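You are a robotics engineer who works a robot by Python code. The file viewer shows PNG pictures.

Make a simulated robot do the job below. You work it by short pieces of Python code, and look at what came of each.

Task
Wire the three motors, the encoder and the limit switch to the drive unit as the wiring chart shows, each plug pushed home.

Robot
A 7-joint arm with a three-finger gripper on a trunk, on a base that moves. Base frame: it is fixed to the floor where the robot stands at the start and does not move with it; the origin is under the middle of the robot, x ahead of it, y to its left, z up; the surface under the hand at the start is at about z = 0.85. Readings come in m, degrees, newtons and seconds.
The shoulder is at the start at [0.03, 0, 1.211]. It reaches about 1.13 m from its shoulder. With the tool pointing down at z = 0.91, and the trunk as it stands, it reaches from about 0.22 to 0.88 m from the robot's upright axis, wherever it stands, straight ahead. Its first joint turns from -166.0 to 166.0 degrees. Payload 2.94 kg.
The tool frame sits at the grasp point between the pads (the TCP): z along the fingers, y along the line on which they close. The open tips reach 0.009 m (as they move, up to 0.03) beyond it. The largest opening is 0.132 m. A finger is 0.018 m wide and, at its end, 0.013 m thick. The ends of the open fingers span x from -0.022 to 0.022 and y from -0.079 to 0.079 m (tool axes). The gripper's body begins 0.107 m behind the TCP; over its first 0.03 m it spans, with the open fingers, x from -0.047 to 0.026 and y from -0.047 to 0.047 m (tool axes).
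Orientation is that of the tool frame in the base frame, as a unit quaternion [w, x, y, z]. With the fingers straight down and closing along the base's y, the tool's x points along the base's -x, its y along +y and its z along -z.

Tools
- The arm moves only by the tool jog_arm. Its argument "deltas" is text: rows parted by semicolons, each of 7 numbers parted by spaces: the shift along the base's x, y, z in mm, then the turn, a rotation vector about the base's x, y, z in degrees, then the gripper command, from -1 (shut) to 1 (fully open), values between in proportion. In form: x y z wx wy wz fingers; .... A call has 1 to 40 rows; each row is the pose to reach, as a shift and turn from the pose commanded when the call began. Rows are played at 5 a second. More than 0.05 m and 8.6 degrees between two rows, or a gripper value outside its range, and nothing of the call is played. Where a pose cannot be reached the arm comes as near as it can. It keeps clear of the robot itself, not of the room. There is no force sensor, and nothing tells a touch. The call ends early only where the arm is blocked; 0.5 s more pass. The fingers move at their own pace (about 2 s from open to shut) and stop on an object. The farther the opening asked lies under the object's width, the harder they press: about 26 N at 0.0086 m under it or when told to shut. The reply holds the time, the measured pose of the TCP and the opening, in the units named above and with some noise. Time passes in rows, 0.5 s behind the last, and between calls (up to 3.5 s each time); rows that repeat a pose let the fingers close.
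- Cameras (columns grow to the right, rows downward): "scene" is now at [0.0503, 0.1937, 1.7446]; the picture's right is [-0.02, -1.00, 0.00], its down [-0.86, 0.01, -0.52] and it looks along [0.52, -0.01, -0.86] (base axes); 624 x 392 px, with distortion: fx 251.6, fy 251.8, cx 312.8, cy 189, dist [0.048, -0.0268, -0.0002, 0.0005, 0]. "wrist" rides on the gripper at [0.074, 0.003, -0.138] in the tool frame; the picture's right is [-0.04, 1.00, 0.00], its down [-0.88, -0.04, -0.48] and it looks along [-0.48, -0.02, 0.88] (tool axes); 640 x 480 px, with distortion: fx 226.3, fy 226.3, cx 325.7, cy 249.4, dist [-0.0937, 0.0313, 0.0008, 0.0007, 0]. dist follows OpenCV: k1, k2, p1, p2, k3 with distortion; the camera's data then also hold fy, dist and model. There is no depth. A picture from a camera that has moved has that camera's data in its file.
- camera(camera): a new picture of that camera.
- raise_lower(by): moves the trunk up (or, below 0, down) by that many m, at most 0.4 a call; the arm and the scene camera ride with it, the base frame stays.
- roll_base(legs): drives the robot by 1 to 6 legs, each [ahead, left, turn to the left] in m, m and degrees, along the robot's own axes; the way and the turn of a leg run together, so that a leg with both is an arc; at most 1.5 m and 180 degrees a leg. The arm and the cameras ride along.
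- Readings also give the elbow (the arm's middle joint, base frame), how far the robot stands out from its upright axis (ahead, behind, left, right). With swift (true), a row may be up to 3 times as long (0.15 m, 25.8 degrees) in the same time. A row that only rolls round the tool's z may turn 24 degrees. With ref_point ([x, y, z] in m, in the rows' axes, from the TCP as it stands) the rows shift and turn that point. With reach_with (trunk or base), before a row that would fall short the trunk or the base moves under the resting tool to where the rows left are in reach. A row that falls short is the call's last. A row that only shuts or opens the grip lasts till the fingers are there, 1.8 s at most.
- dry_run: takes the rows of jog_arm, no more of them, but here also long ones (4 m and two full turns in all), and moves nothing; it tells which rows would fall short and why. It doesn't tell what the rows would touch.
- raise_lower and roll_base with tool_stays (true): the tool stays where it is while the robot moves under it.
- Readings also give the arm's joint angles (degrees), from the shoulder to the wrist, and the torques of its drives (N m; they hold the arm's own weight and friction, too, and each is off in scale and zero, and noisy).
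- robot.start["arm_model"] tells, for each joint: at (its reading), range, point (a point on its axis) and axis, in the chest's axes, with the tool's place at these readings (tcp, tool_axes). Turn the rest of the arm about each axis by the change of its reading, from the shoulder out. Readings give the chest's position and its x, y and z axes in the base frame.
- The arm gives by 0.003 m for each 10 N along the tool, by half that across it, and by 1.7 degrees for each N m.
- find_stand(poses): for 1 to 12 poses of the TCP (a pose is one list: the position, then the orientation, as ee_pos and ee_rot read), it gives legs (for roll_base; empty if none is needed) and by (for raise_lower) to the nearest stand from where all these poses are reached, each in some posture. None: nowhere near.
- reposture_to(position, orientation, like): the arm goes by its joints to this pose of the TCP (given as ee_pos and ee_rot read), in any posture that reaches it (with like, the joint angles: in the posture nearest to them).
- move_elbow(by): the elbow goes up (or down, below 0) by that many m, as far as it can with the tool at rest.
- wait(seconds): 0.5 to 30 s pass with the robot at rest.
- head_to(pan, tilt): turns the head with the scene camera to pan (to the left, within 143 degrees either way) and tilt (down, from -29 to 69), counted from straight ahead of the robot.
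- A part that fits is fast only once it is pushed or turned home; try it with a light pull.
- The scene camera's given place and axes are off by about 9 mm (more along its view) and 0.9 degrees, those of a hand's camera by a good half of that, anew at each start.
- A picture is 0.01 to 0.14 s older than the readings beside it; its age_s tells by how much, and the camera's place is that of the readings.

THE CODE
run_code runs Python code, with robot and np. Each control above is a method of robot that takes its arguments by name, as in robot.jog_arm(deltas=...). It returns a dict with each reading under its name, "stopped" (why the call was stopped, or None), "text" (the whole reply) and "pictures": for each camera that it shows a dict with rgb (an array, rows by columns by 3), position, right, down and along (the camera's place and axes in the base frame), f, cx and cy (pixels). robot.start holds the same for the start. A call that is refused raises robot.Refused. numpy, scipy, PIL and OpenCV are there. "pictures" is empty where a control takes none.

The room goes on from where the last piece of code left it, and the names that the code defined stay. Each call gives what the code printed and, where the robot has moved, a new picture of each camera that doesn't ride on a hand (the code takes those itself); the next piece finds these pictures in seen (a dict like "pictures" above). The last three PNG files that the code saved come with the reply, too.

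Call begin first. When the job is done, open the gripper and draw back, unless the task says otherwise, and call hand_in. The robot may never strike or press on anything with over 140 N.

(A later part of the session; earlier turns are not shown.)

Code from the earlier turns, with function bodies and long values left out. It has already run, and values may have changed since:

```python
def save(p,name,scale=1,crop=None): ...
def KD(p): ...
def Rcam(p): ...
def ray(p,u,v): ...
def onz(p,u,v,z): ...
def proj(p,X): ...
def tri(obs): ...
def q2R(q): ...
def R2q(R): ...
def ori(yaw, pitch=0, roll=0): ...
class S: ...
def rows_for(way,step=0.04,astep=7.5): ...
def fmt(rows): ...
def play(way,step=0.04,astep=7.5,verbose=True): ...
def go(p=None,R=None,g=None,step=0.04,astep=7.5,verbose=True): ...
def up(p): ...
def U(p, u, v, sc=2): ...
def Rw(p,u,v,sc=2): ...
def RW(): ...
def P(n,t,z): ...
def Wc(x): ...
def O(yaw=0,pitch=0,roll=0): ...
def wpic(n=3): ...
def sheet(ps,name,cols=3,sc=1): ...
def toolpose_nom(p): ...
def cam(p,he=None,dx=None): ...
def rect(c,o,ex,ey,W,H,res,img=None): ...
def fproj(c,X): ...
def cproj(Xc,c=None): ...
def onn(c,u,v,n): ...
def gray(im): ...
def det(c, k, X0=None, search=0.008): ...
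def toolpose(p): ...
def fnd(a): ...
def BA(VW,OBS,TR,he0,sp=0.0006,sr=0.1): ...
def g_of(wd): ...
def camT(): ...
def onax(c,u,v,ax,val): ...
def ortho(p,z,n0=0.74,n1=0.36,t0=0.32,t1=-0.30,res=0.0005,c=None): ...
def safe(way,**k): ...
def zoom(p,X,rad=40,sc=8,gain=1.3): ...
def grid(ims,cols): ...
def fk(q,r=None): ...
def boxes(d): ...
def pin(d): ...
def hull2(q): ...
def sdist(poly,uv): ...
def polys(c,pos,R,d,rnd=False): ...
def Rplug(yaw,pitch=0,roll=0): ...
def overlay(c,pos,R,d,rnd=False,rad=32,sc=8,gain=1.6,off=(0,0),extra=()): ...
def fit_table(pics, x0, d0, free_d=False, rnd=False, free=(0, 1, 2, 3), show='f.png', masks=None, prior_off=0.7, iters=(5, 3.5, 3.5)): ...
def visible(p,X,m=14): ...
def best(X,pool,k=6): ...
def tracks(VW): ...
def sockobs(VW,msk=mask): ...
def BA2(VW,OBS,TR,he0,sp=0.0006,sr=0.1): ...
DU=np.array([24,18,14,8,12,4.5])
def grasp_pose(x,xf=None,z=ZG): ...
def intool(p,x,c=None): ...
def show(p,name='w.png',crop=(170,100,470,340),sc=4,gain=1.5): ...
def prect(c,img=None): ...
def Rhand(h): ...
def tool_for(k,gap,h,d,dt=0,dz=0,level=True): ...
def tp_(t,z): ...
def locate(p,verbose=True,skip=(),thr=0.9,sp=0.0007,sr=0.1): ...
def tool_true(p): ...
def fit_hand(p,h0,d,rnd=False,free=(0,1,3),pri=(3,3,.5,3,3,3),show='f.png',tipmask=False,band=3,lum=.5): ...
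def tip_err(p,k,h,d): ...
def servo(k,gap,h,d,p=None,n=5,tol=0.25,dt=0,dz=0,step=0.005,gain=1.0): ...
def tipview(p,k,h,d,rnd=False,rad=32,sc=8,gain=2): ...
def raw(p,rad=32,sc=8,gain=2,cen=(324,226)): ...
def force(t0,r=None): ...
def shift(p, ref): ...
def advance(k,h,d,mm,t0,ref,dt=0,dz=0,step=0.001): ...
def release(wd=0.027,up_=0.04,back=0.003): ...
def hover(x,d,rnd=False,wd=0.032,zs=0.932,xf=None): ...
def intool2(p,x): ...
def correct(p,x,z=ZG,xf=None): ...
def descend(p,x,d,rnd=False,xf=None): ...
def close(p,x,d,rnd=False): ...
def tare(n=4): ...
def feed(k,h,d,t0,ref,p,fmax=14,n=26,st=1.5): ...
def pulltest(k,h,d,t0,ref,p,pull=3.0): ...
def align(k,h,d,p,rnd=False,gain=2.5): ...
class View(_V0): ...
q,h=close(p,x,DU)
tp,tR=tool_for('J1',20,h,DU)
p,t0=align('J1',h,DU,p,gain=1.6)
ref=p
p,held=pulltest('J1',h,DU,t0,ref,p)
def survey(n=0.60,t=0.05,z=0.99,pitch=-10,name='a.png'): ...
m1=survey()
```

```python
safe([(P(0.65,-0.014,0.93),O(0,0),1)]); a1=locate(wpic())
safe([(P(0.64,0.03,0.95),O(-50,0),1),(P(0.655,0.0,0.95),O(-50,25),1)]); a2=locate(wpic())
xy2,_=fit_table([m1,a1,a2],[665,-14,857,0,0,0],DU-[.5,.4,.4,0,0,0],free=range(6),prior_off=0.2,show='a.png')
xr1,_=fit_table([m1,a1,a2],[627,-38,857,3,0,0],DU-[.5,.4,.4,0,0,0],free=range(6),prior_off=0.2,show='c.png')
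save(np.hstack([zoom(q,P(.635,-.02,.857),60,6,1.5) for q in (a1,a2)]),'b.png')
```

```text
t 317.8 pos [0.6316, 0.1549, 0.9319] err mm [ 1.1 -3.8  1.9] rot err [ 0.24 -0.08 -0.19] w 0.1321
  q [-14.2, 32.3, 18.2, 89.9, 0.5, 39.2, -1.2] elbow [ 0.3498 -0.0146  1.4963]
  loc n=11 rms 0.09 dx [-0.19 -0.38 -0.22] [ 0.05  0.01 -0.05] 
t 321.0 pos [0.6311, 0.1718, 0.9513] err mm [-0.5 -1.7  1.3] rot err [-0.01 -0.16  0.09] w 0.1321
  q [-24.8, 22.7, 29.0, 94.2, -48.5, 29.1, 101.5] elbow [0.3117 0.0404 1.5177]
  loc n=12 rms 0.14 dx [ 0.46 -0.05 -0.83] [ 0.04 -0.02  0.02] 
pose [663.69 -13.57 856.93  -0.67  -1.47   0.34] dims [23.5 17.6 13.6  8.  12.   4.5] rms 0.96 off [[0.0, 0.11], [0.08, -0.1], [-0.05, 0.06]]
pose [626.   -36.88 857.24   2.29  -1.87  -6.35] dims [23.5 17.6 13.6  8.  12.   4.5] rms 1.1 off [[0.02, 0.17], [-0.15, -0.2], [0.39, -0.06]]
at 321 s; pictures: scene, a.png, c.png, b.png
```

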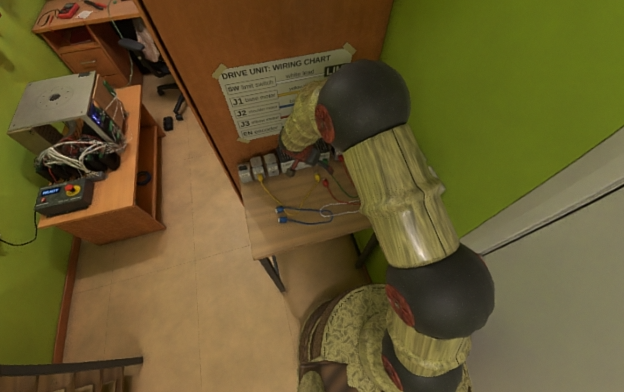

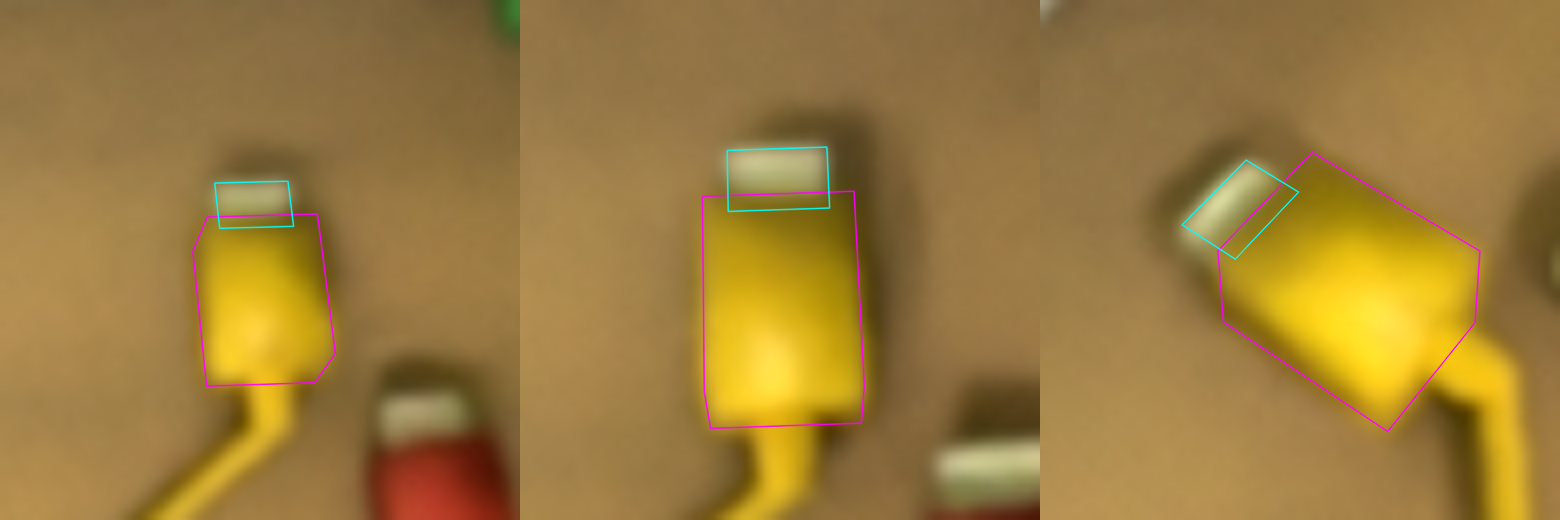

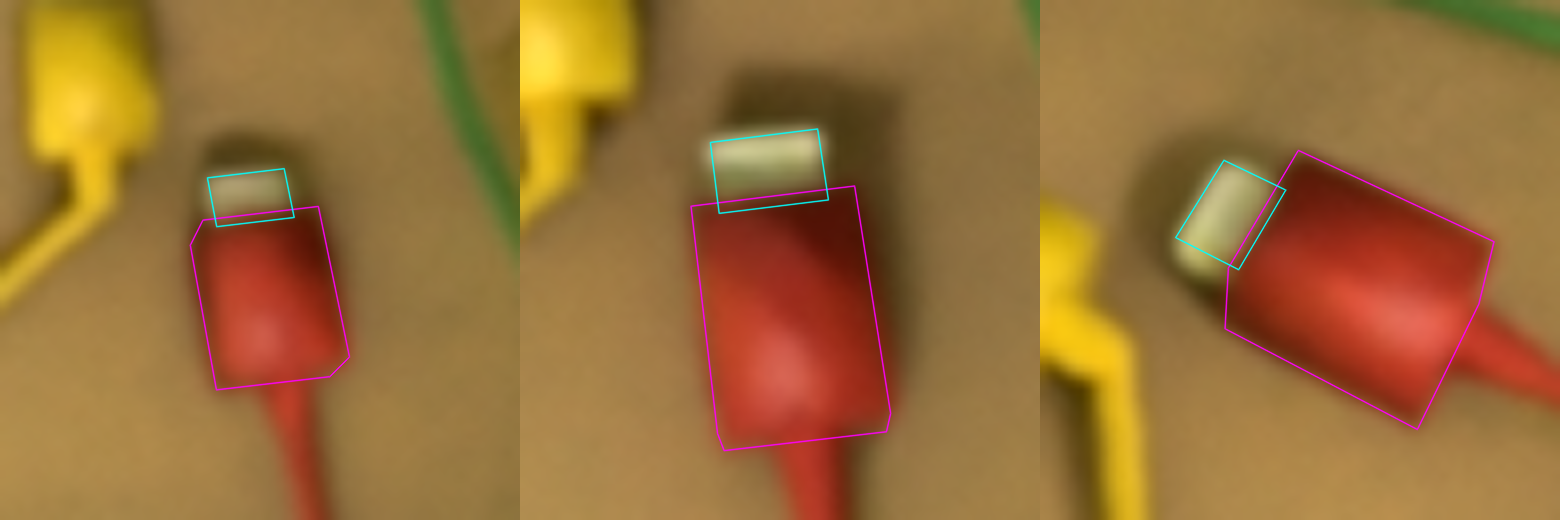

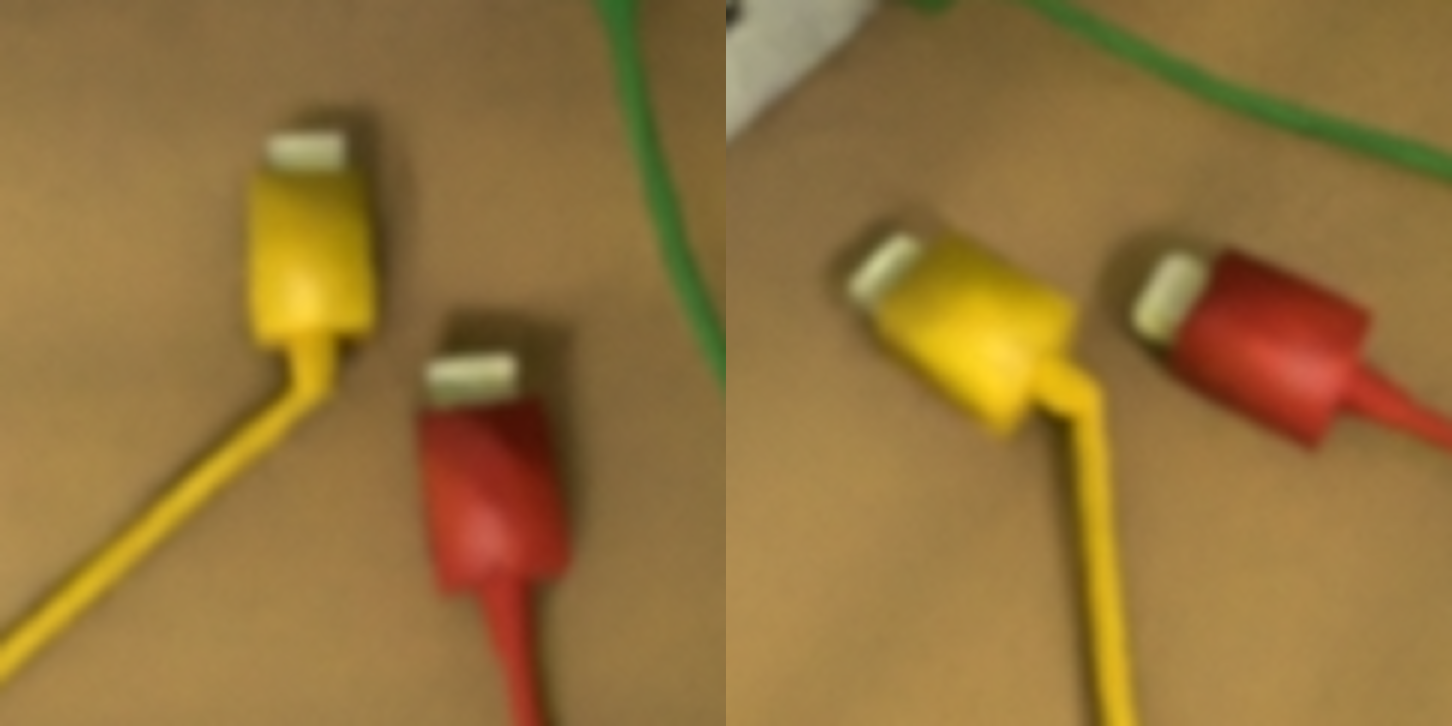

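```python
xy2[2]=857; xy2[4:]=0
safe([(P(0.65,-0.014,0.95),O(0,0),g_of(0.03))]); robot.wait(seconds=1.5)
p,x=hover(xy2,DU,wd=0.03,xf=-0.014); p,x=descend(p,x,DU,xf=-0.014)
for wd in (0.0205,0.0165,-0.001): play([(S.p,S.R,max(-1,g_of(wd)))],verbose=False)
q=wpic(); print(q['w']); assert 0.017<q['w']<0.0195
zg=S.p[2]; gp,gR=grasp_pose([668,18,857,-35],xf=-0.014,z=zg+0.0006)
safe([(S.p+[0,0,0.008],S.R,-1,0.004),(gp+P(0.003,-0.003,0.008),gR,-1,0.006),(gp,gR,-1,0.003)],astep=4)
play([(S.p,S.R,g_of(0.032))]); robot.wait(seconds=1)
safe([(S.p+[0,0,0.02],S.R,S.g,0.005)])
p=locate(wpic()); x,_=fit_table([p],[668,18,857,-35,0,0],DU,free=(0,1,3),prior_off=0.01,show='f.png'); print(intool2(p,x)); show(p)
```

```text
t 323.5 pos [0.6294, 0.1571, 0.9514] err mm [-1.1 -1.6  1.4] rot err [ 0.03 -0.23  0.38] w 0.03
  q [-14.7, 33.2, 13.8, 92.9, 0.0, 39.6, -1.0] elbow [ 0.3453 -0.013   1.5161]
t 325.7 pos [0.6293, 0.1587, 0.9335] err mm [-0.7 -0.8  1.5] rot err [-0.2  -0.26  0.37] w 0.03
  q [-14.8, 34.5, 14.6, 92.5, -0.2, 37.9, -0.1] elbow [ 0.3487 -0.0126  1.5032]
t 327.4 pos [0.6287, 0.1589, 0.9025] err mm [-1.3 -0.6  0.7] rot err [-0.21 -0.14  0.37] w 0.03
  q [-14.8, 36.8, 15.8, 91.6, -0.2, 35.3, -0.1] elbow [ 0.3657 -0.012   1.4853]
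  loc n=17 rms 0.14 dx [-0.34 -1.14  0.11] [-0.05 -0.02  0.09] 
pose [663.22 -13.47 857.     0.32   0.     0.  ] dims [24.  18.  14.   8.  12.   4.5] rms 0.82 off [[0.0, -0.0]]
(array([-14.48,   1.18,  45.39]), array([-0.14,  0.14, -0.63])) 0.03 [ 0.6486 -0.0145  0.9024]
t 329.2 pos [0.6306, 0.1594, 0.8814] err mm [ 0.4 -1.4  0.2] rot err [-0.01  0.07  0.08] w 0.03
  q [-14.7, 38.9, 16.3, 90.4, 0.3, 34.3, -0.9] elbow [ 0.3746 -0.0095  1.4728]
  loc n=14 rms 0.16 dx [ 0.31 -0.3  -0.34] [ 0.07  0.01 -0.01] 
pose [663.15 -13.31 857.    -1.33   0.     0.  ] dims [24.  18.  14.   8.  12.   4.5] rms 0.95 off [[-0.0, -0.0]]
(array([-13.39,   0.33,  24.04]), array([ 0.14, -0.25,  1.37])) 0.03 [ 0.6499 -0.0137  0.8811] F [-0.3 -0.4  0.9]
  loc n=14 rms 0.17 dx [ 0.11 -0.47 -0.25] [0.   0.01 0.01] 
pose [663.06 -13.49 857.    -0.63   0.     0.  ] dims [24.  18.  14.   8.  12.   4.5] rms 0.86 off [[-0.0, 0.0]]
(array([-13.94,  -0.61,  25.43]), array([-0.05,  0.05, -0.86])) 0.03 [ 0.6491 -0.0125  0.8824] F [-0.4  0.5 -0.7]
0.018
t 336.0 pos [0.6252, 0.197, 0.8836] err mm [-1.1 -2.3  1.1] rot err [0.02 0.11 0.05] w 0.018
  q [-18.2, 39.2, 16.6, 89.1, 0.0, 34.9, 37.9] elbow [0.3776 0.0115 1.4717]
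t 337.0 pos [0.6252, 0.1972, 0.8838] err mm [-1.1 -2.1  1.3] rot err [-0.17 -0.32  0.05] w 0.0322
t 339.2 pos [0.627, 0.198, 0.9044] err mm [ 0.7 -1.3  1.9] rot err [-0.17 -0.32  0.05] w 0.0322
  q [-18.4, 37.2, 16.2, 89.9, -0.3, 36.1, 38.2] elbow [0.3659 0.0119 1.4846]
  loc n=13 rms 0.15 dx [-0.47  0.01 -0.18] [ 0.   -0.04  0.03] 
pose [668.36  17.32 857.   -27.56   0.     0.  ] dims [24.  18.  14.   8.  12.   4.5] rms 1.2 off [[0.0, 0.0]]
(array([-13.73,   0.96,  46.28]), array([ 0.03,  0.34, -7.37]))
at 340 s; pictures: scene, f.png, w.png
```

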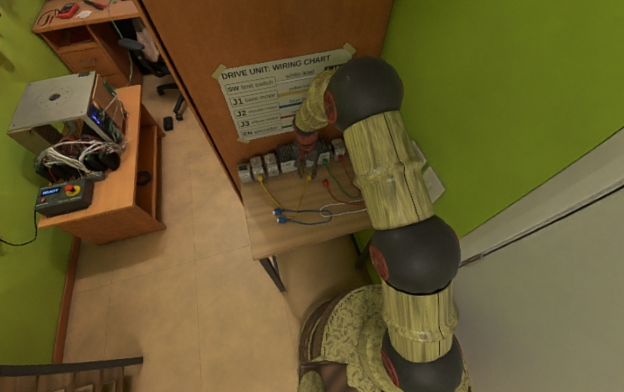

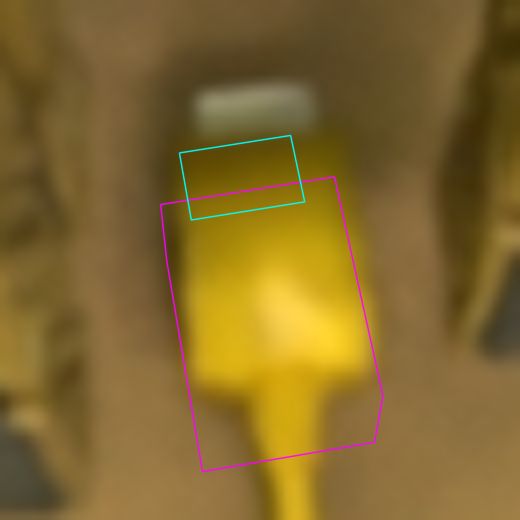

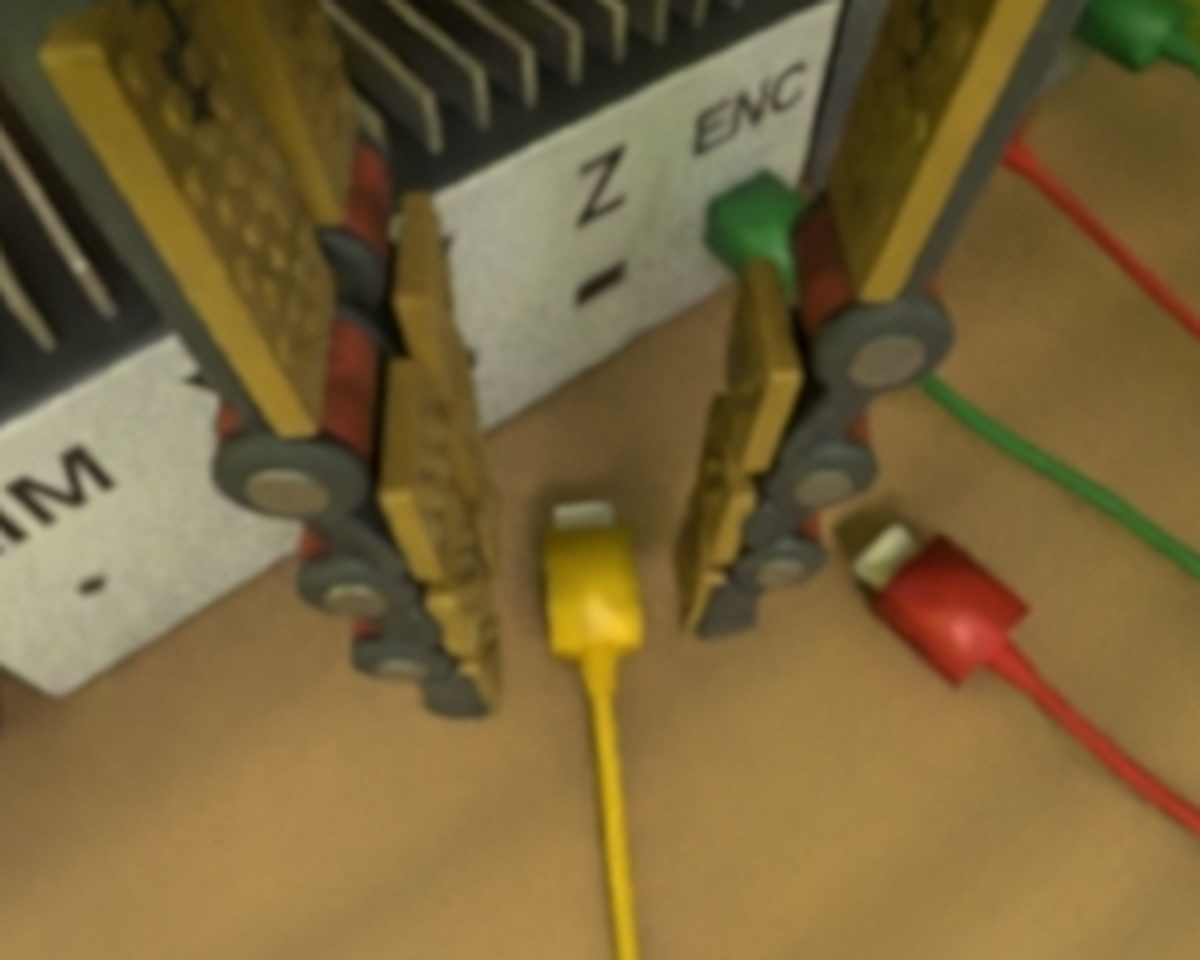

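```python
x,_=fit_table([p],[673.3,13.6,857,-33,0,0],DU,free=(0,1,3),prior_off=0.01,show='c.png',iters=(3.5,3)); print(intool2(p,x))
p,x=descend(p,x,DU); q,h=close(p,x,DU); pg=q
assert 0.017<q['w']<0.0195
tp,tR=tool_for('Y',20,h,DU); print(Wc(tp))
safe([(S.p+[0,0,0.024],S.R,-1,0.006),(tp,tR,-1,0.006)],astep=4)
p=locate(wpic(),2); h2=fit_hand(p,h,DU,free=(0,)); print(tip_err(p,'Y',h,DU)); save(up(p),'a.png',2)
```

```text
pose [672.79  12.43 857.   -32.49   0.     0.  ] dims [24.  18.  14.   8.  12.   4.5] rms 0.91 off [[0.0, 0.0]]
(array([-20.17,  -0.52,  46.32]), array([ 0.04,  0.34, -2.44]))
t 341.1 pos [0.6227, 0.1977, 0.8817] err mm [-0.  -1.6  0.5] rot err [ 0.11 -0.01 -0.05] w 0.0322
  q [-18.3, 38.8, 16.9, 89.3, 0.6, 34.9, 35.0] elbow [0.3757 0.0074 1.471 ]
  loc n=10 rms 0.14 dx [-0.25 -0.23  0.02] [ 0.01 -0.05  0.01] 
pose [672.72  12.5  857.   -32.43   0.     0.  ] dims [24.  18.  14.   8.  12.   4.5] rms 0.99 off [[0.0, -0.0]]
(array([-24.2 ,  -0.36,  25.16]), array([ 0.13, -0.45, -0.13])) 0.0322 [0.6527 0.0257 0.8823] F [-0.5  0.3 -1. ]
zs [np.float64(25.16), np.float64(25.27), np.float64(25.53), np.float64(25.36)] w 0.018 cmd z 0.8811510329361897
  hand [-24.37  -0.3   25.33   0.     0.     0.  ] rms 1.36
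[0.6599 0.0182 0.9054]
t 349.7 pos [0.6308, 0.1898, 0.9056] err mm [-0.7 -2.6  0.2] rot err [-0.02  0.11  0.04] w 0.018
  q [-17.5, 37.3, 16.5, 88.8, 0.0, 37.2, 2.1] elbow [0.3676 0.001  1.4821]
  loc n=18 rms 0.14 dx [0.49 0.09 0.02] [-0.04 -0.01  0.06] J1l J1ll J1lr J2s J2l J2ll J2lr LIMs LIMl LIMll Ys ENCl ENCll ENClr J3l J3ll J3lr ENll
  hand [-25.03  -0.3   25.33   0.     0.     0.  ] rms 1.56
(array([-21.0401,  -2.3848,  -0.2476]), array([ 0.0297, -0.1619, -0.0631]))
at 350 s; pictures: scene, w.png, f.png, a.png
```

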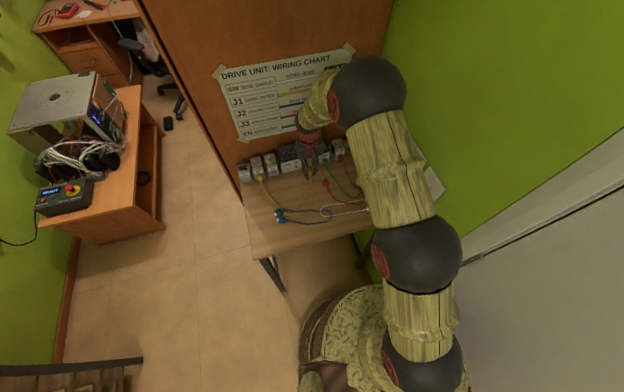

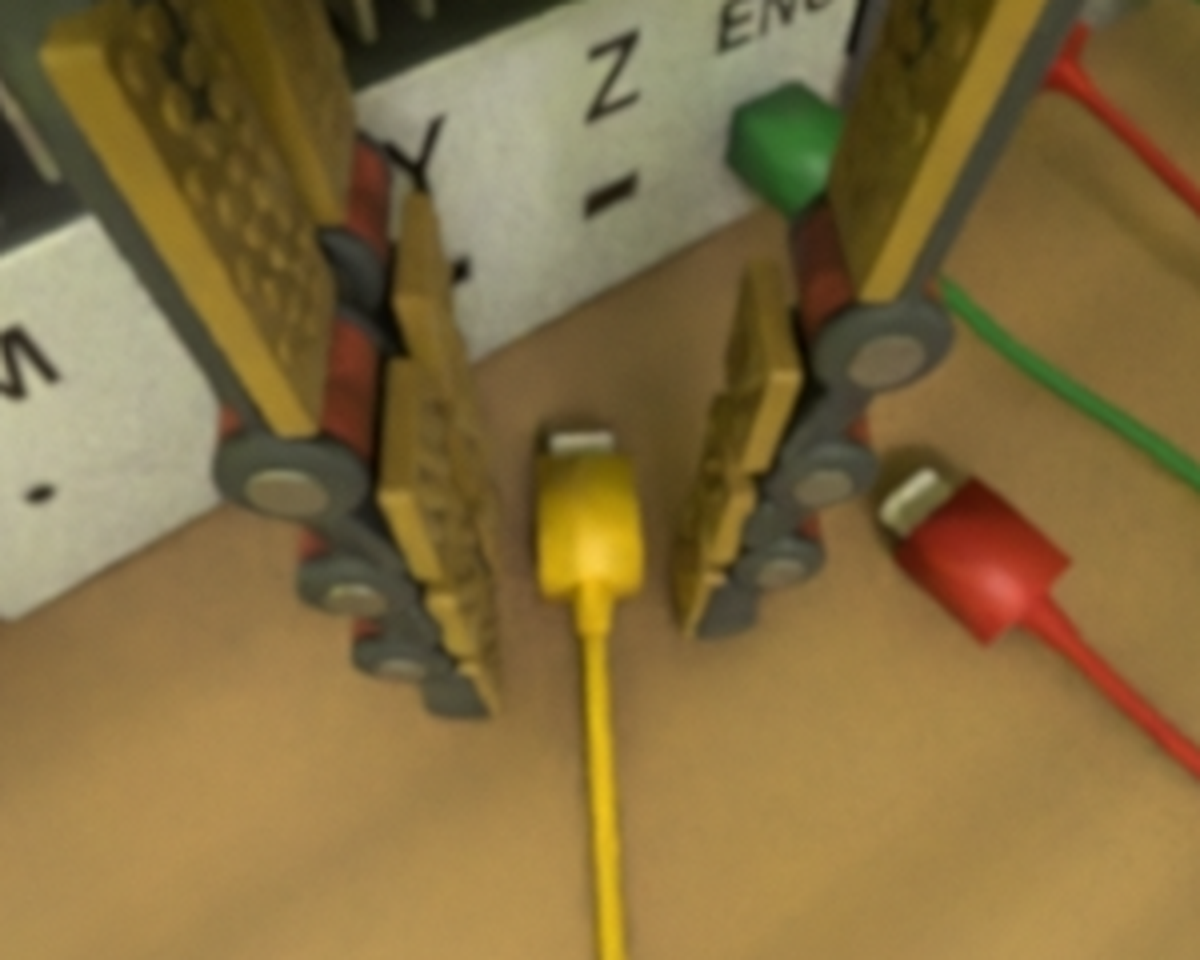

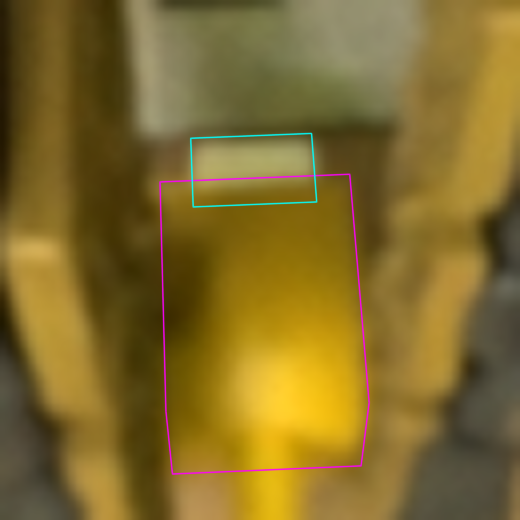

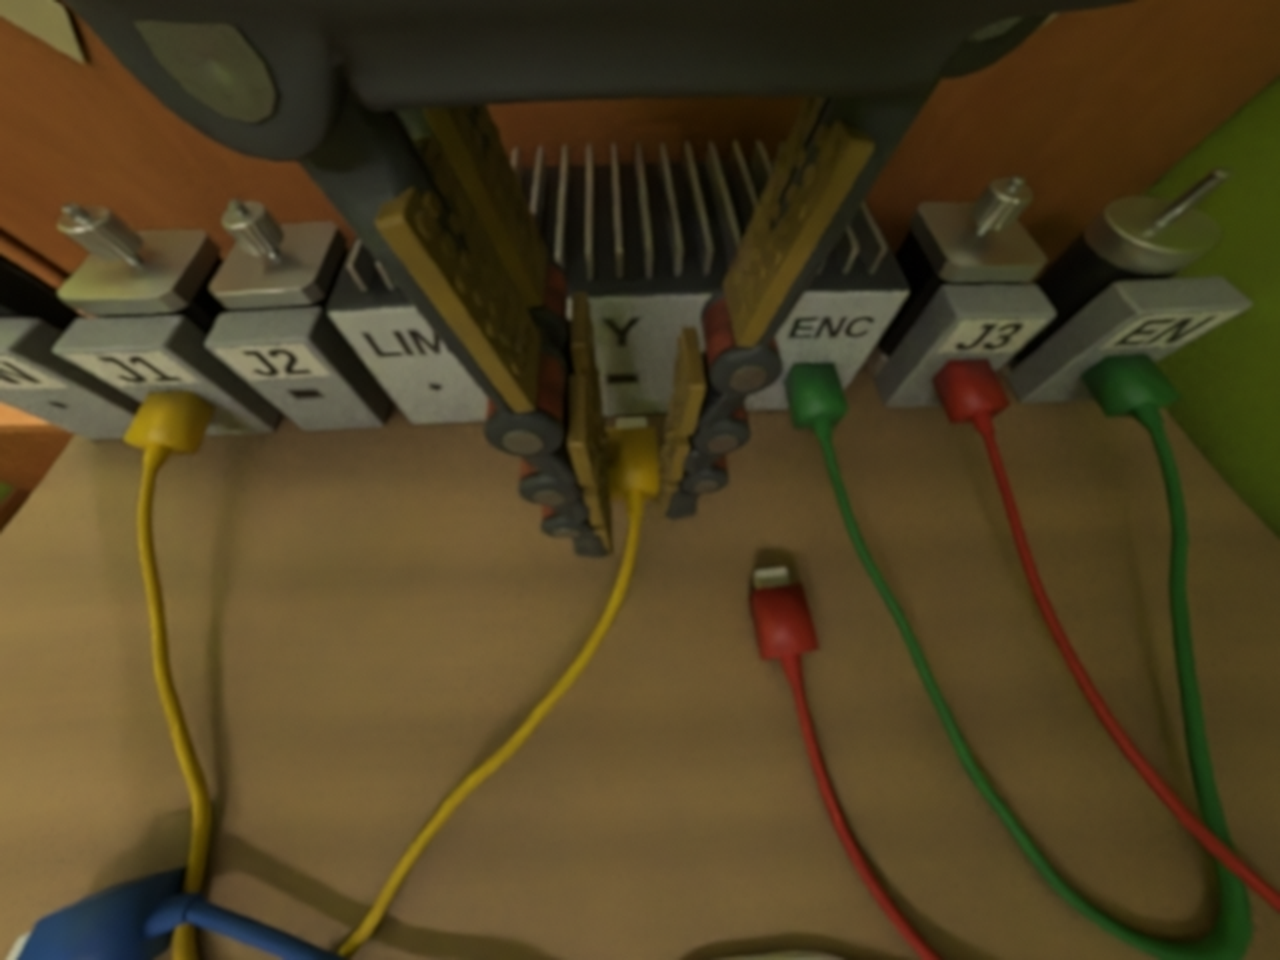

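```python
p,t0=align('Y',h,DU,p,gain=1.8); ref=p
p,ok=feed('Y',h,DU,t0,ref,p,st=1.2)
```

```text
tip [-21.04  -2.38  -0.25] ang [ 0.03 -0.16 -0.06] tq [1.1, -41.88, -21.95, -8.72, 0.19, 0.02, 0.09]
  tip [-7.45 -0.07  0.3 ] ang [ 0.02 -0.2  -0.07] tq [0.42, -42.41, -22.57, -8.55, 0.09, -0.03, 0.03]
  tip [-7.45 -0.07  0.3 ] ang [ 0.02 -0.2  -0.07] tq [0.42, -42.41, -22.57, -8.55, 0.09, -0.03, 0.03]
  tip [-5.13  0.06  0.19] ang [ 0.05 -0.19  0.01] tq [1.2, -42.54, -23.55, -9.22, 0.16, 0.04, 0.07]
  tip [-2.94  0.48  0.24] ang [ 0.03 -0.19 -0.04] tq [1.18, -42.08, -22.64, -9.53, 0.15, 0.01, 0.06]
  tip [-3.09 -0.45  0.21] ang [ 0.03 -0.17 -0.05] tq [0.72, -42.68, -22.46, -9.5, 0.1, 0.0, 0.05]
  tip [-2.88  0.39 -0.68] ang [ 0.03 -0.25 -0.03] tq [0.25, -42.27, -22.57, -9.12, 0.23, -0.08, 0.02]
  tip [-2.73  0.36  0.31] ang [ 0.01 -0.19 -0.06] tq [0.68, -43.45, -22.29, -9.34, 0.07, -0.16, 0.1]
  adv 1.2 tip [-1.78  0.06  0.42] ang [ 0.02 -0.18 -0.08] F [-0.1  0.4  0.8] slip px 0.1 w 0.018 cmd [678.7  20.  905.3]
  adv 1.2 tip [-1.25 -0.14  0.01] ang [ 0.03 -0.2  -0.08] F [0.1 0.2 0.1] slip px -0.05 w 0.018 cmd [679.9  20.  905. ]
  adv 1.2 tip [ 0.01  0.44 -0.16] ang [ 0.03 -0.2  -0.04] F [0.3 0.3 0.2] slip px 0.07 w 0.018 cmd [681.1  20.  905. ]
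  adv 1.2 tip [ 1.09  0.12 -0.25] ang [ 0.1  -0.17  0.02] F [ 1.6 -0.6 -1.3] slip px 0.06 w 0.018 cmd [682.3  20.  905. ]
  adv 1.2 tip [ 1.71  0.06 -0.22] ang [-0.   -0.49 -0.07] F [3.5 0.4 0.3] slip px 0.04 w 0.018 cmd [683.5  20.  905. ]
  adv 1.2 tip [ 1.86 -0.   -0.27] ang [ 0.12 -0.52  0.03] F [ 3.9 -0.8  0.7] slip px 0.02 w 0.018 cmd [684.7  20.  905. ]
  adv 1.2 tip [ 2.27 -0.05 -0.19] ang [ 0.17 -0.67  0.06] F [ 5.4 -1.8  0. ] slip px 0.01 w 0.018 cmd [685.9  20.  905. ]
  adv 1.2 tip [ 2.83  0.   -0.21] ang [ 0.07 -0.65 -0.  ] F [ 5.5 -0.5  0.8] slip px -0.07 w 0.018 cmd [687.1  20.  905. ]
  adv 1.2 tip [ 3.74 -0.04 -0.24] ang [ 0.09 -0.71 -0.  ] F [ 7.9 -0.6 -0.7] slip px -0.21 w 0.018 cmd [688.3  20.  905. ]
  adv 1.2 tip [ 6.59 -0.04 -0.26] ang [ 0.11 -0.62  0.01] F [ 6.4 -1.1 -0.1] slip px -0.17 w 0.018 cmd [689.5  20.  905. ]
  adv 1.2 tip [ 7.98 -0.06 -0.25] ang [ 0.1  -0.47  0.  ] F [ 6.9 -0.4 -1.7] slip px 0.17 w 0.018 cmd [690.7  20.  905. ]
  adv 1.2 tip [ 8.   -0.06 -0.26] ang [ 0.12 -0.72 -0.  ] F [ 8.8 -0.6 -1. ] slip px 0.14 w 0.018 cmd [691.9  20.  905. ]
  adv 1.2 tip [ 7.99 -0.04 -0.35] ang [ 0.18 -0.96  0.01] F [10.1 -0.9 -0.8] slip px 0.04 w 0.018 cmd [693.1  20.  905. ]
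  adv 1.2 tip [ 8.01 -0.04 -0.47] ang [ 0.22 -0.98  0.09] F [12.3  0.9 -0.5] slip px 0.13 w 0.018 cmd [694.3  20.  905. ]
  adv 1.2 tip [ 8.1  -0.03 -0.58] ang [ 0.29 -1.01  0.13] F [14.3  0.1 -1.9] slip px 0.1 w 0.018 cmd [695.5  20.  905. ]
at 376 s; pictures: scene, b.png, a.png
```

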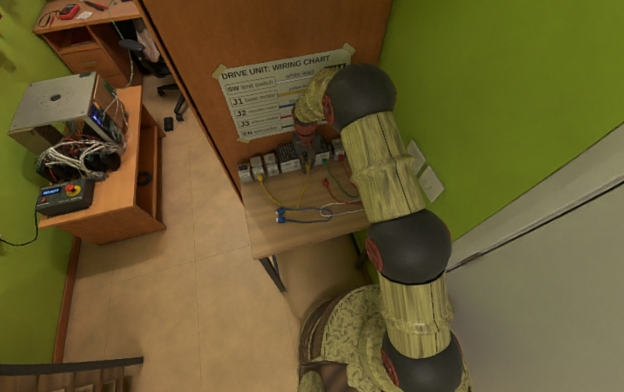

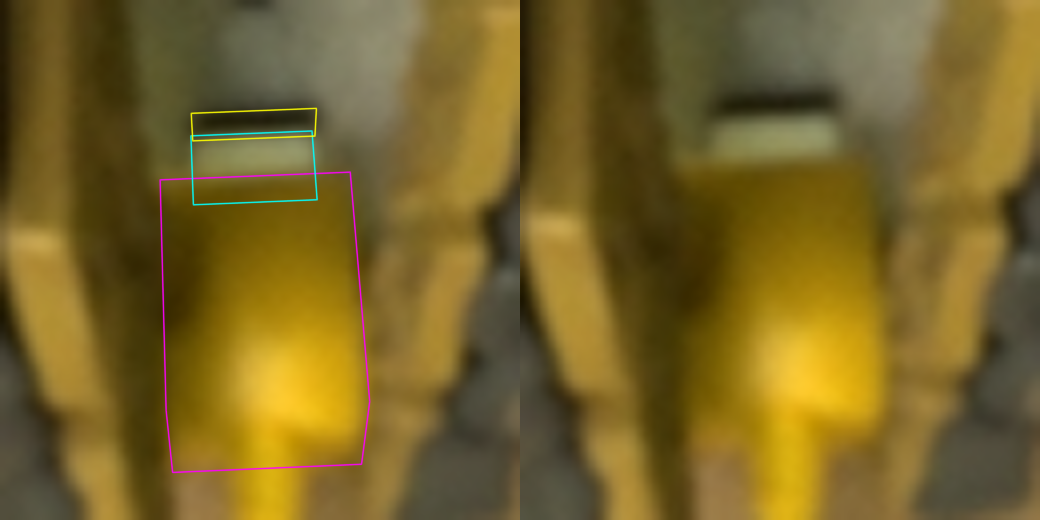

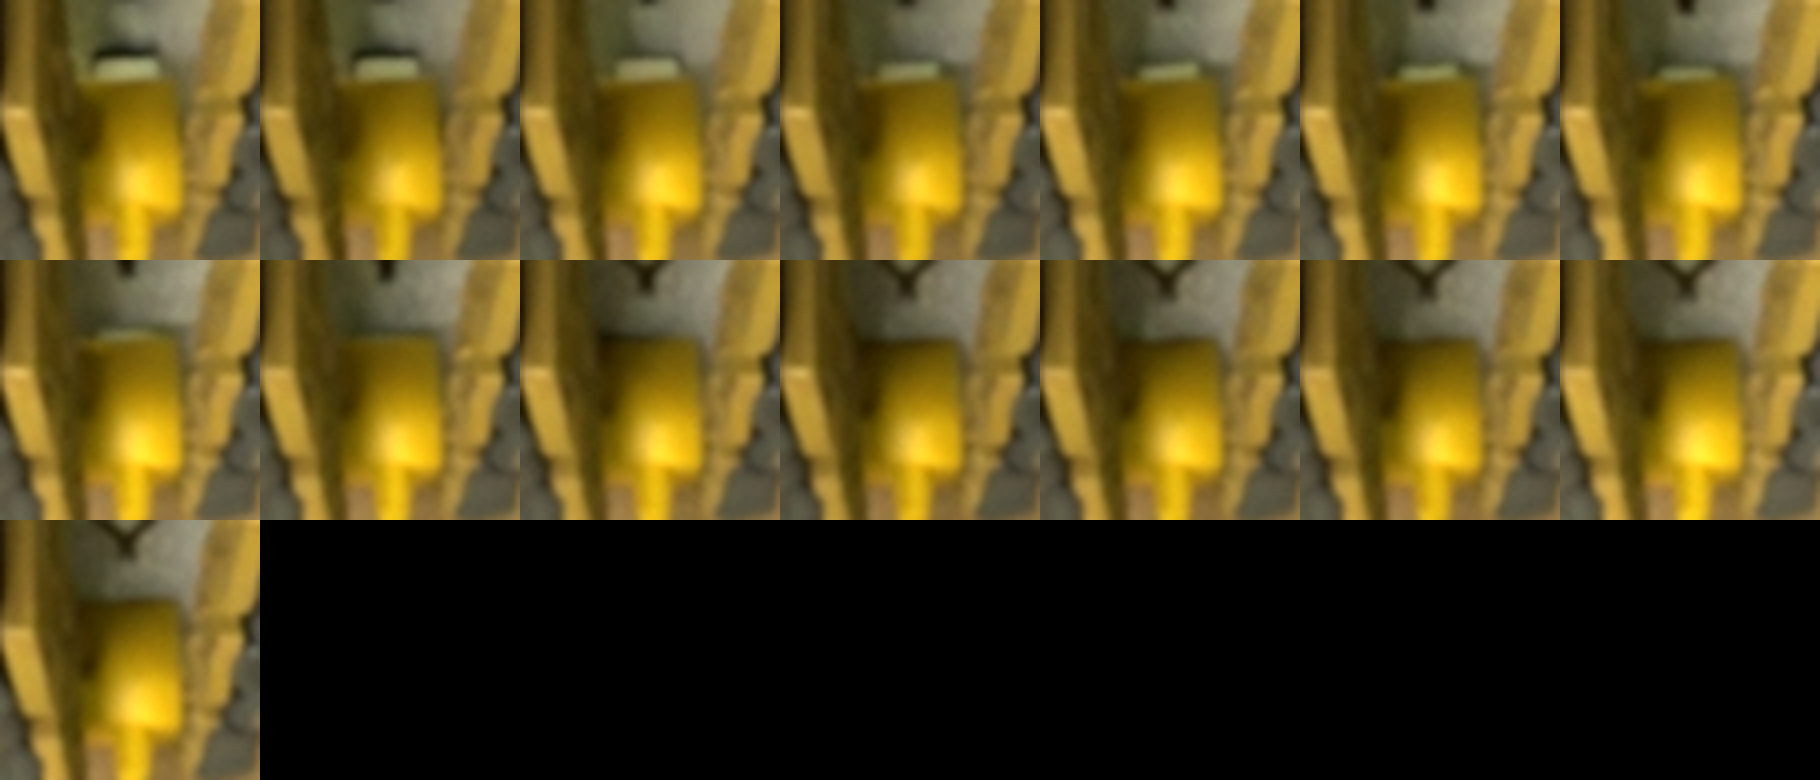

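```python
p,held=pulltest('Y',h,DU,t0,ref,p); assert held
release(0.026)
m1=survey(0.60,0.02,0.98)
xr1[2]=857; xr1[4:]=0
safe([(P(0.60,-0.03,0.95),O(0,0),g_of(0.032))]); robot.wait(seconds=1.5)
p,x=hover(xr1,DU)
```

```text
adv -7.0 tip [ 8.06  0.02 -0.48] ang [ 0.26 -0.11  0.1 ] F [1.2 0.2 1. ] slip px 0.13 w 0.018 cmd [688.5  20.  905. ]
  adv -1.0 tip [ 7.95 -0.01 -0.43] ang [0.16 0.08 0.08] F [-1.5  0.6  0.3] slip px 0.13 w 0.018 cmd [687.5  20.  905. ]
  adv -1.0 tip [ 7.88 -0.02 -0.4 ] ang [0.19 0.28 0.13] F [-4.1 -0.4  1.3] slip px 0.03 w 0.018 cmd [686.5  20.  905. ]
pull -4.1 held True
  adv 5.9 tip [ 7.98  0.03 -0.55] ang [ 0.16 -0.52  0.13] F [ 8.3 -0.6 -0.5] slip px 0.16 w 0.018 cmd [692.4  20.  905. ]
  adv -4.6 tip [ 8.    0.05 -0.48] ang [ 0.17 -0.07  0.08] F [0.8 0.2 1. ] slip px 0.16 w 0.018 cmd [687.8  20.  905. ]
t 385.8 pos [0.6444, 0.196, 0.9451] err mm [-1.  -2.1  0.1] rot err [0.   0.   0.15] w 0.0258
  q [-17.6, 35.9, 14.8, 86.8, 0.2, 42.2, 1.9] elbow [0.3594 0.0025 1.4932]
t 387.4 pos [0.5738, 0.1769, 0.9803] err mm [ 0.5 -1.3  0.3] rot err [ 0.01 -0.27  0.22] w 0.1092
  q [-17.7, 30.3, 15.0, 92.3, 0.5, 51.9, 1.7] elbow [0.328  0.0049 1.5227]
  loc n=14 rms 0.08 dx [-0.74 -0.41 -0.12] [-0.    0.03 -0.02] 
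t 391.0 pos [0.5867, 0.1276, 0.9516] err mm [ 0.2 -2.4  1.6] rot err [ 0.13 -0.1  -0.19] w 0.0324
  q [-12.8, 26.3, 19.1, 98.3, 0.3, 35.8, -2.8] elbow [ 0.3168 -0.0188  1.5311]
t 393.8 pos [0.5916, 0.1221, 0.9329] err mm [ 1.  -1.3  0.9] rot err [ 0.11  0.02 -0.4 ] w 0.0324
  q [-12.1, 28.0, 19.9, 97.6, 0.2, 34.3, -5.4] elbow [ 0.3274 -0.0268  1.523 ]
t 395.6 pos [0.5904, 0.1212, 0.9015] err mm [-0.2 -2.2 -0.3] rot err [ 0.11  0.02 -0.4 ] w 0.0324
  q [-12.1, 31.0, 21.3, 96.6, 0.2, 30.8, -5.4] elbow [ 0.3461 -0.0256  1.5037]
  loc n=15 rms 0.14 dx [ 0.22 -0.05 -0.15] [-0.07 -0.    0.05] 
pose [626.06 -36.62 857.     3.72   0.     0.  ] dims [24.  18.  14.   8.  12.   4.5] rms 0.64 off [[-0.0, -0.0]]
(array([-25.1 ,   1.85,  44.12]), array([ 0.04, -0.05, -1.77])) 0.0324 [ 0.6011 -0.0394  0.9011]
at 396 s; pictures: scene, a.png, f.png, w.png
```

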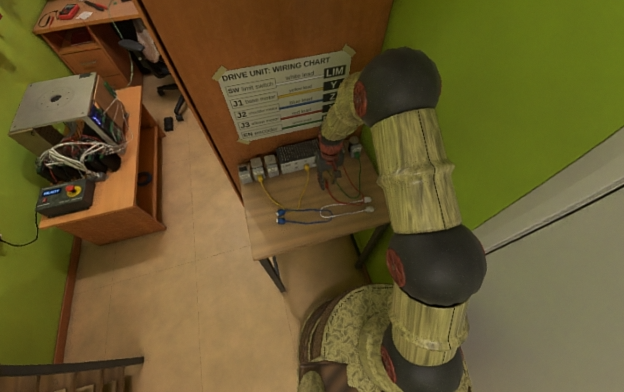

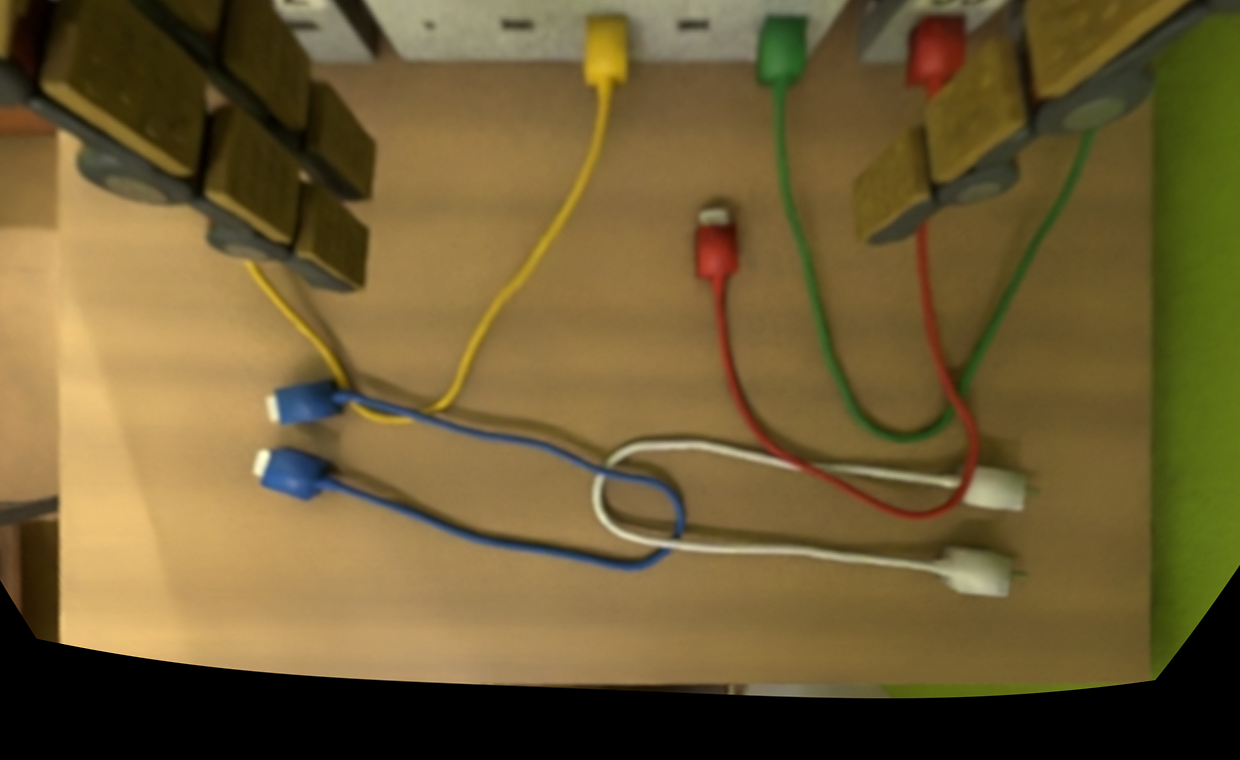

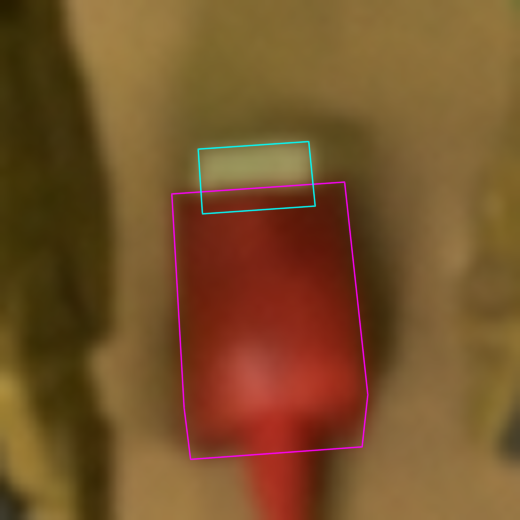

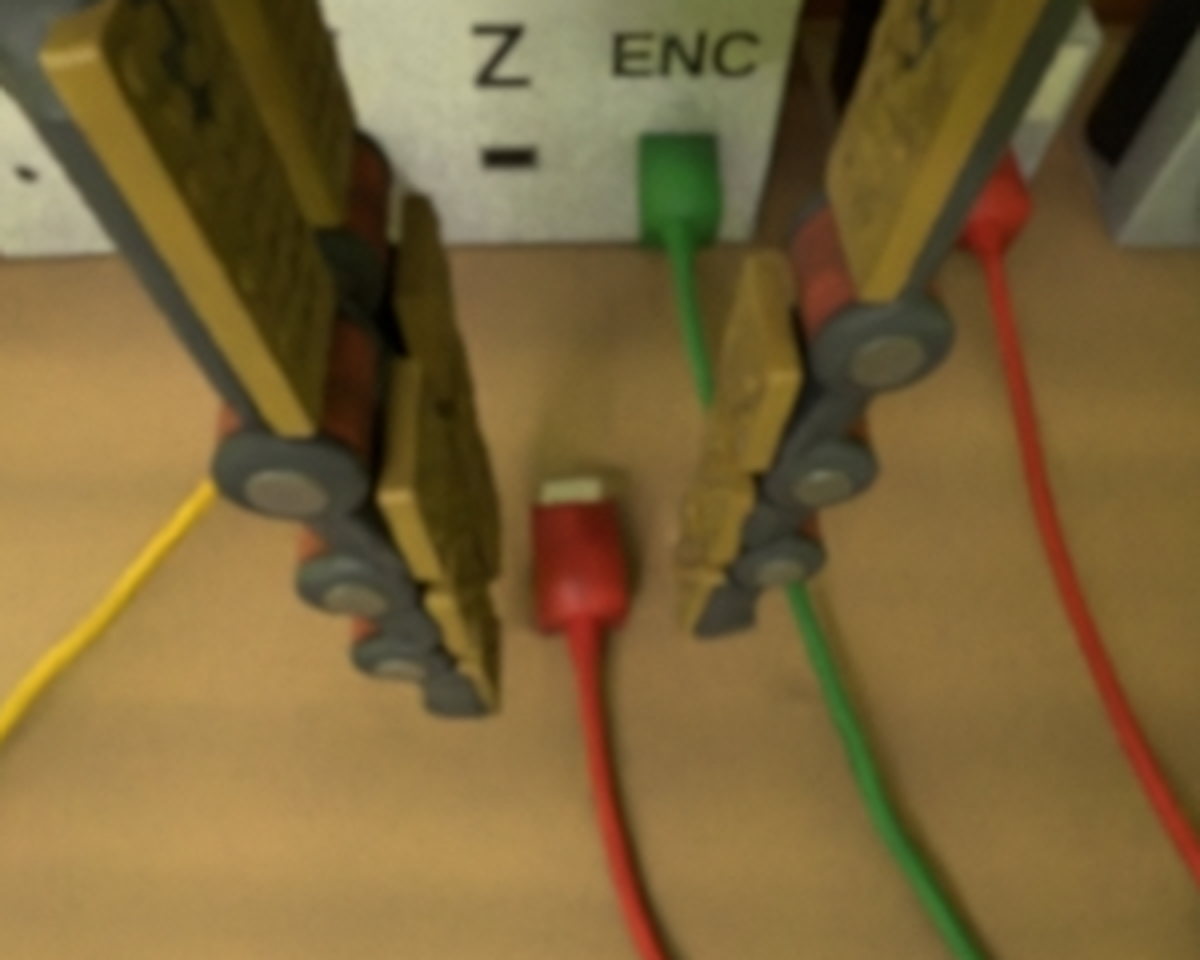

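```python
p,x=descend(p,x,DU); q,h=close(p,x,DU); pg=q
assert 0.017<q['w']<0.0195
tp,tR=tool_for('X',16,h,DU); print(Wc(tp))
safe([(S.p+[0,0,0.025],S.R,-1,0.008),(P(0.62,-0.03,0.94),O(5),-1,0.01),(tp+P(0,0.002,0.032),tR,-1,0.01),(tp+P(0,0.002,0),tR,-1,0.006)],astep=4)
p=locate(wpic(),2); h2=fit_hand(p,h,DU,free=(0,),show='c.png'); print(tip_err(p,'X',h,DU)); save(up(p),'a.png',2)
```

```text
t 397.2 pos [0.5917, 0.1247, 0.8816] err mm [ 0.3 -0.4 -0.9] rot err [-0.11  0.15 -0.08] w 0.0324
  q [-12.3, 33.0, 21.9, 95.4, 0.1, 29.5, -7.1] elbow [ 0.3576 -0.024   1.4931]
  loc n=11 rms 0.13 dx [ 0.25 -0.4  -0.13] [ 0.02  0.   -0.01] 
pose [625.98 -36.65 857.     4.74   0.     0.  ] dims [24.  18.  14.   8.  12.   4.5] rms 0.65 off [[-0.0, -0.0]]
(array([-22.92,  -0.56,  24.64]), array([ 0.03, -0.09, -0.76])) 0.0324 [ 0.6031 -0.0377  0.8817] F [-0.3  1.  -0.6]
  loc n=12 rms 0.12 dx [ 0.16 -1.41  0.03] [-0.12  0.   -0.01] 
pose [626.1  -36.7  857.     4.23   0.     0.  ] dims [24.  18.  14.   8.  12.   4.5] rms 0.7 off [[-0.0, -0.0]]
(array([-24.1 ,   0.21,  25.38]), array([-0.14, -0.01,  0.55])) 0.0324 [ 0.6021 -0.0388  0.8824] F [-0.4  0.  -1. ]
zs [np.float64(25.38), np.float64(25.62), np.float64(25.56), np.float64(25.77)] w 0.018 cmd z 0.8825884723880426
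  hand [-23.78  -0.3   25.58   0.     0.     0.  ] rms 0.96
[0.6645 0.0582 0.9056]
t 409.2 pos [0.6252, 0.2323, 0.9059] err mm [ 0.4 -1.8  0.3] rot err [ 0.03 -0.23  0.15] w 0.018
  q [-21.3, 37.3, 18.5, 86.3, 0.0, 37.3, 5.7] elbow [0.3705 0.0288 1.478 ]
  loc n=19 rms 0.15 dx [-0.46 -0.9   0.54] [-0.01 -0.04  0.1 ] SWs SWl SWlr J1l J1ll J1lr J2s J2l J2ll J2lr Xs Zs Zl ENCl ENCll ENClr J3l J3ll J3lr
  hand [-24.34  -0.3   25.58   0.     0.     0.  ] rms 1.56
(array([-16.3547,   0.1962,  -0.111 ]), array([0.2996, 0.2026, 0.0102]))
at 410 s; pictures: scene, f.png, c.png, a.png
```

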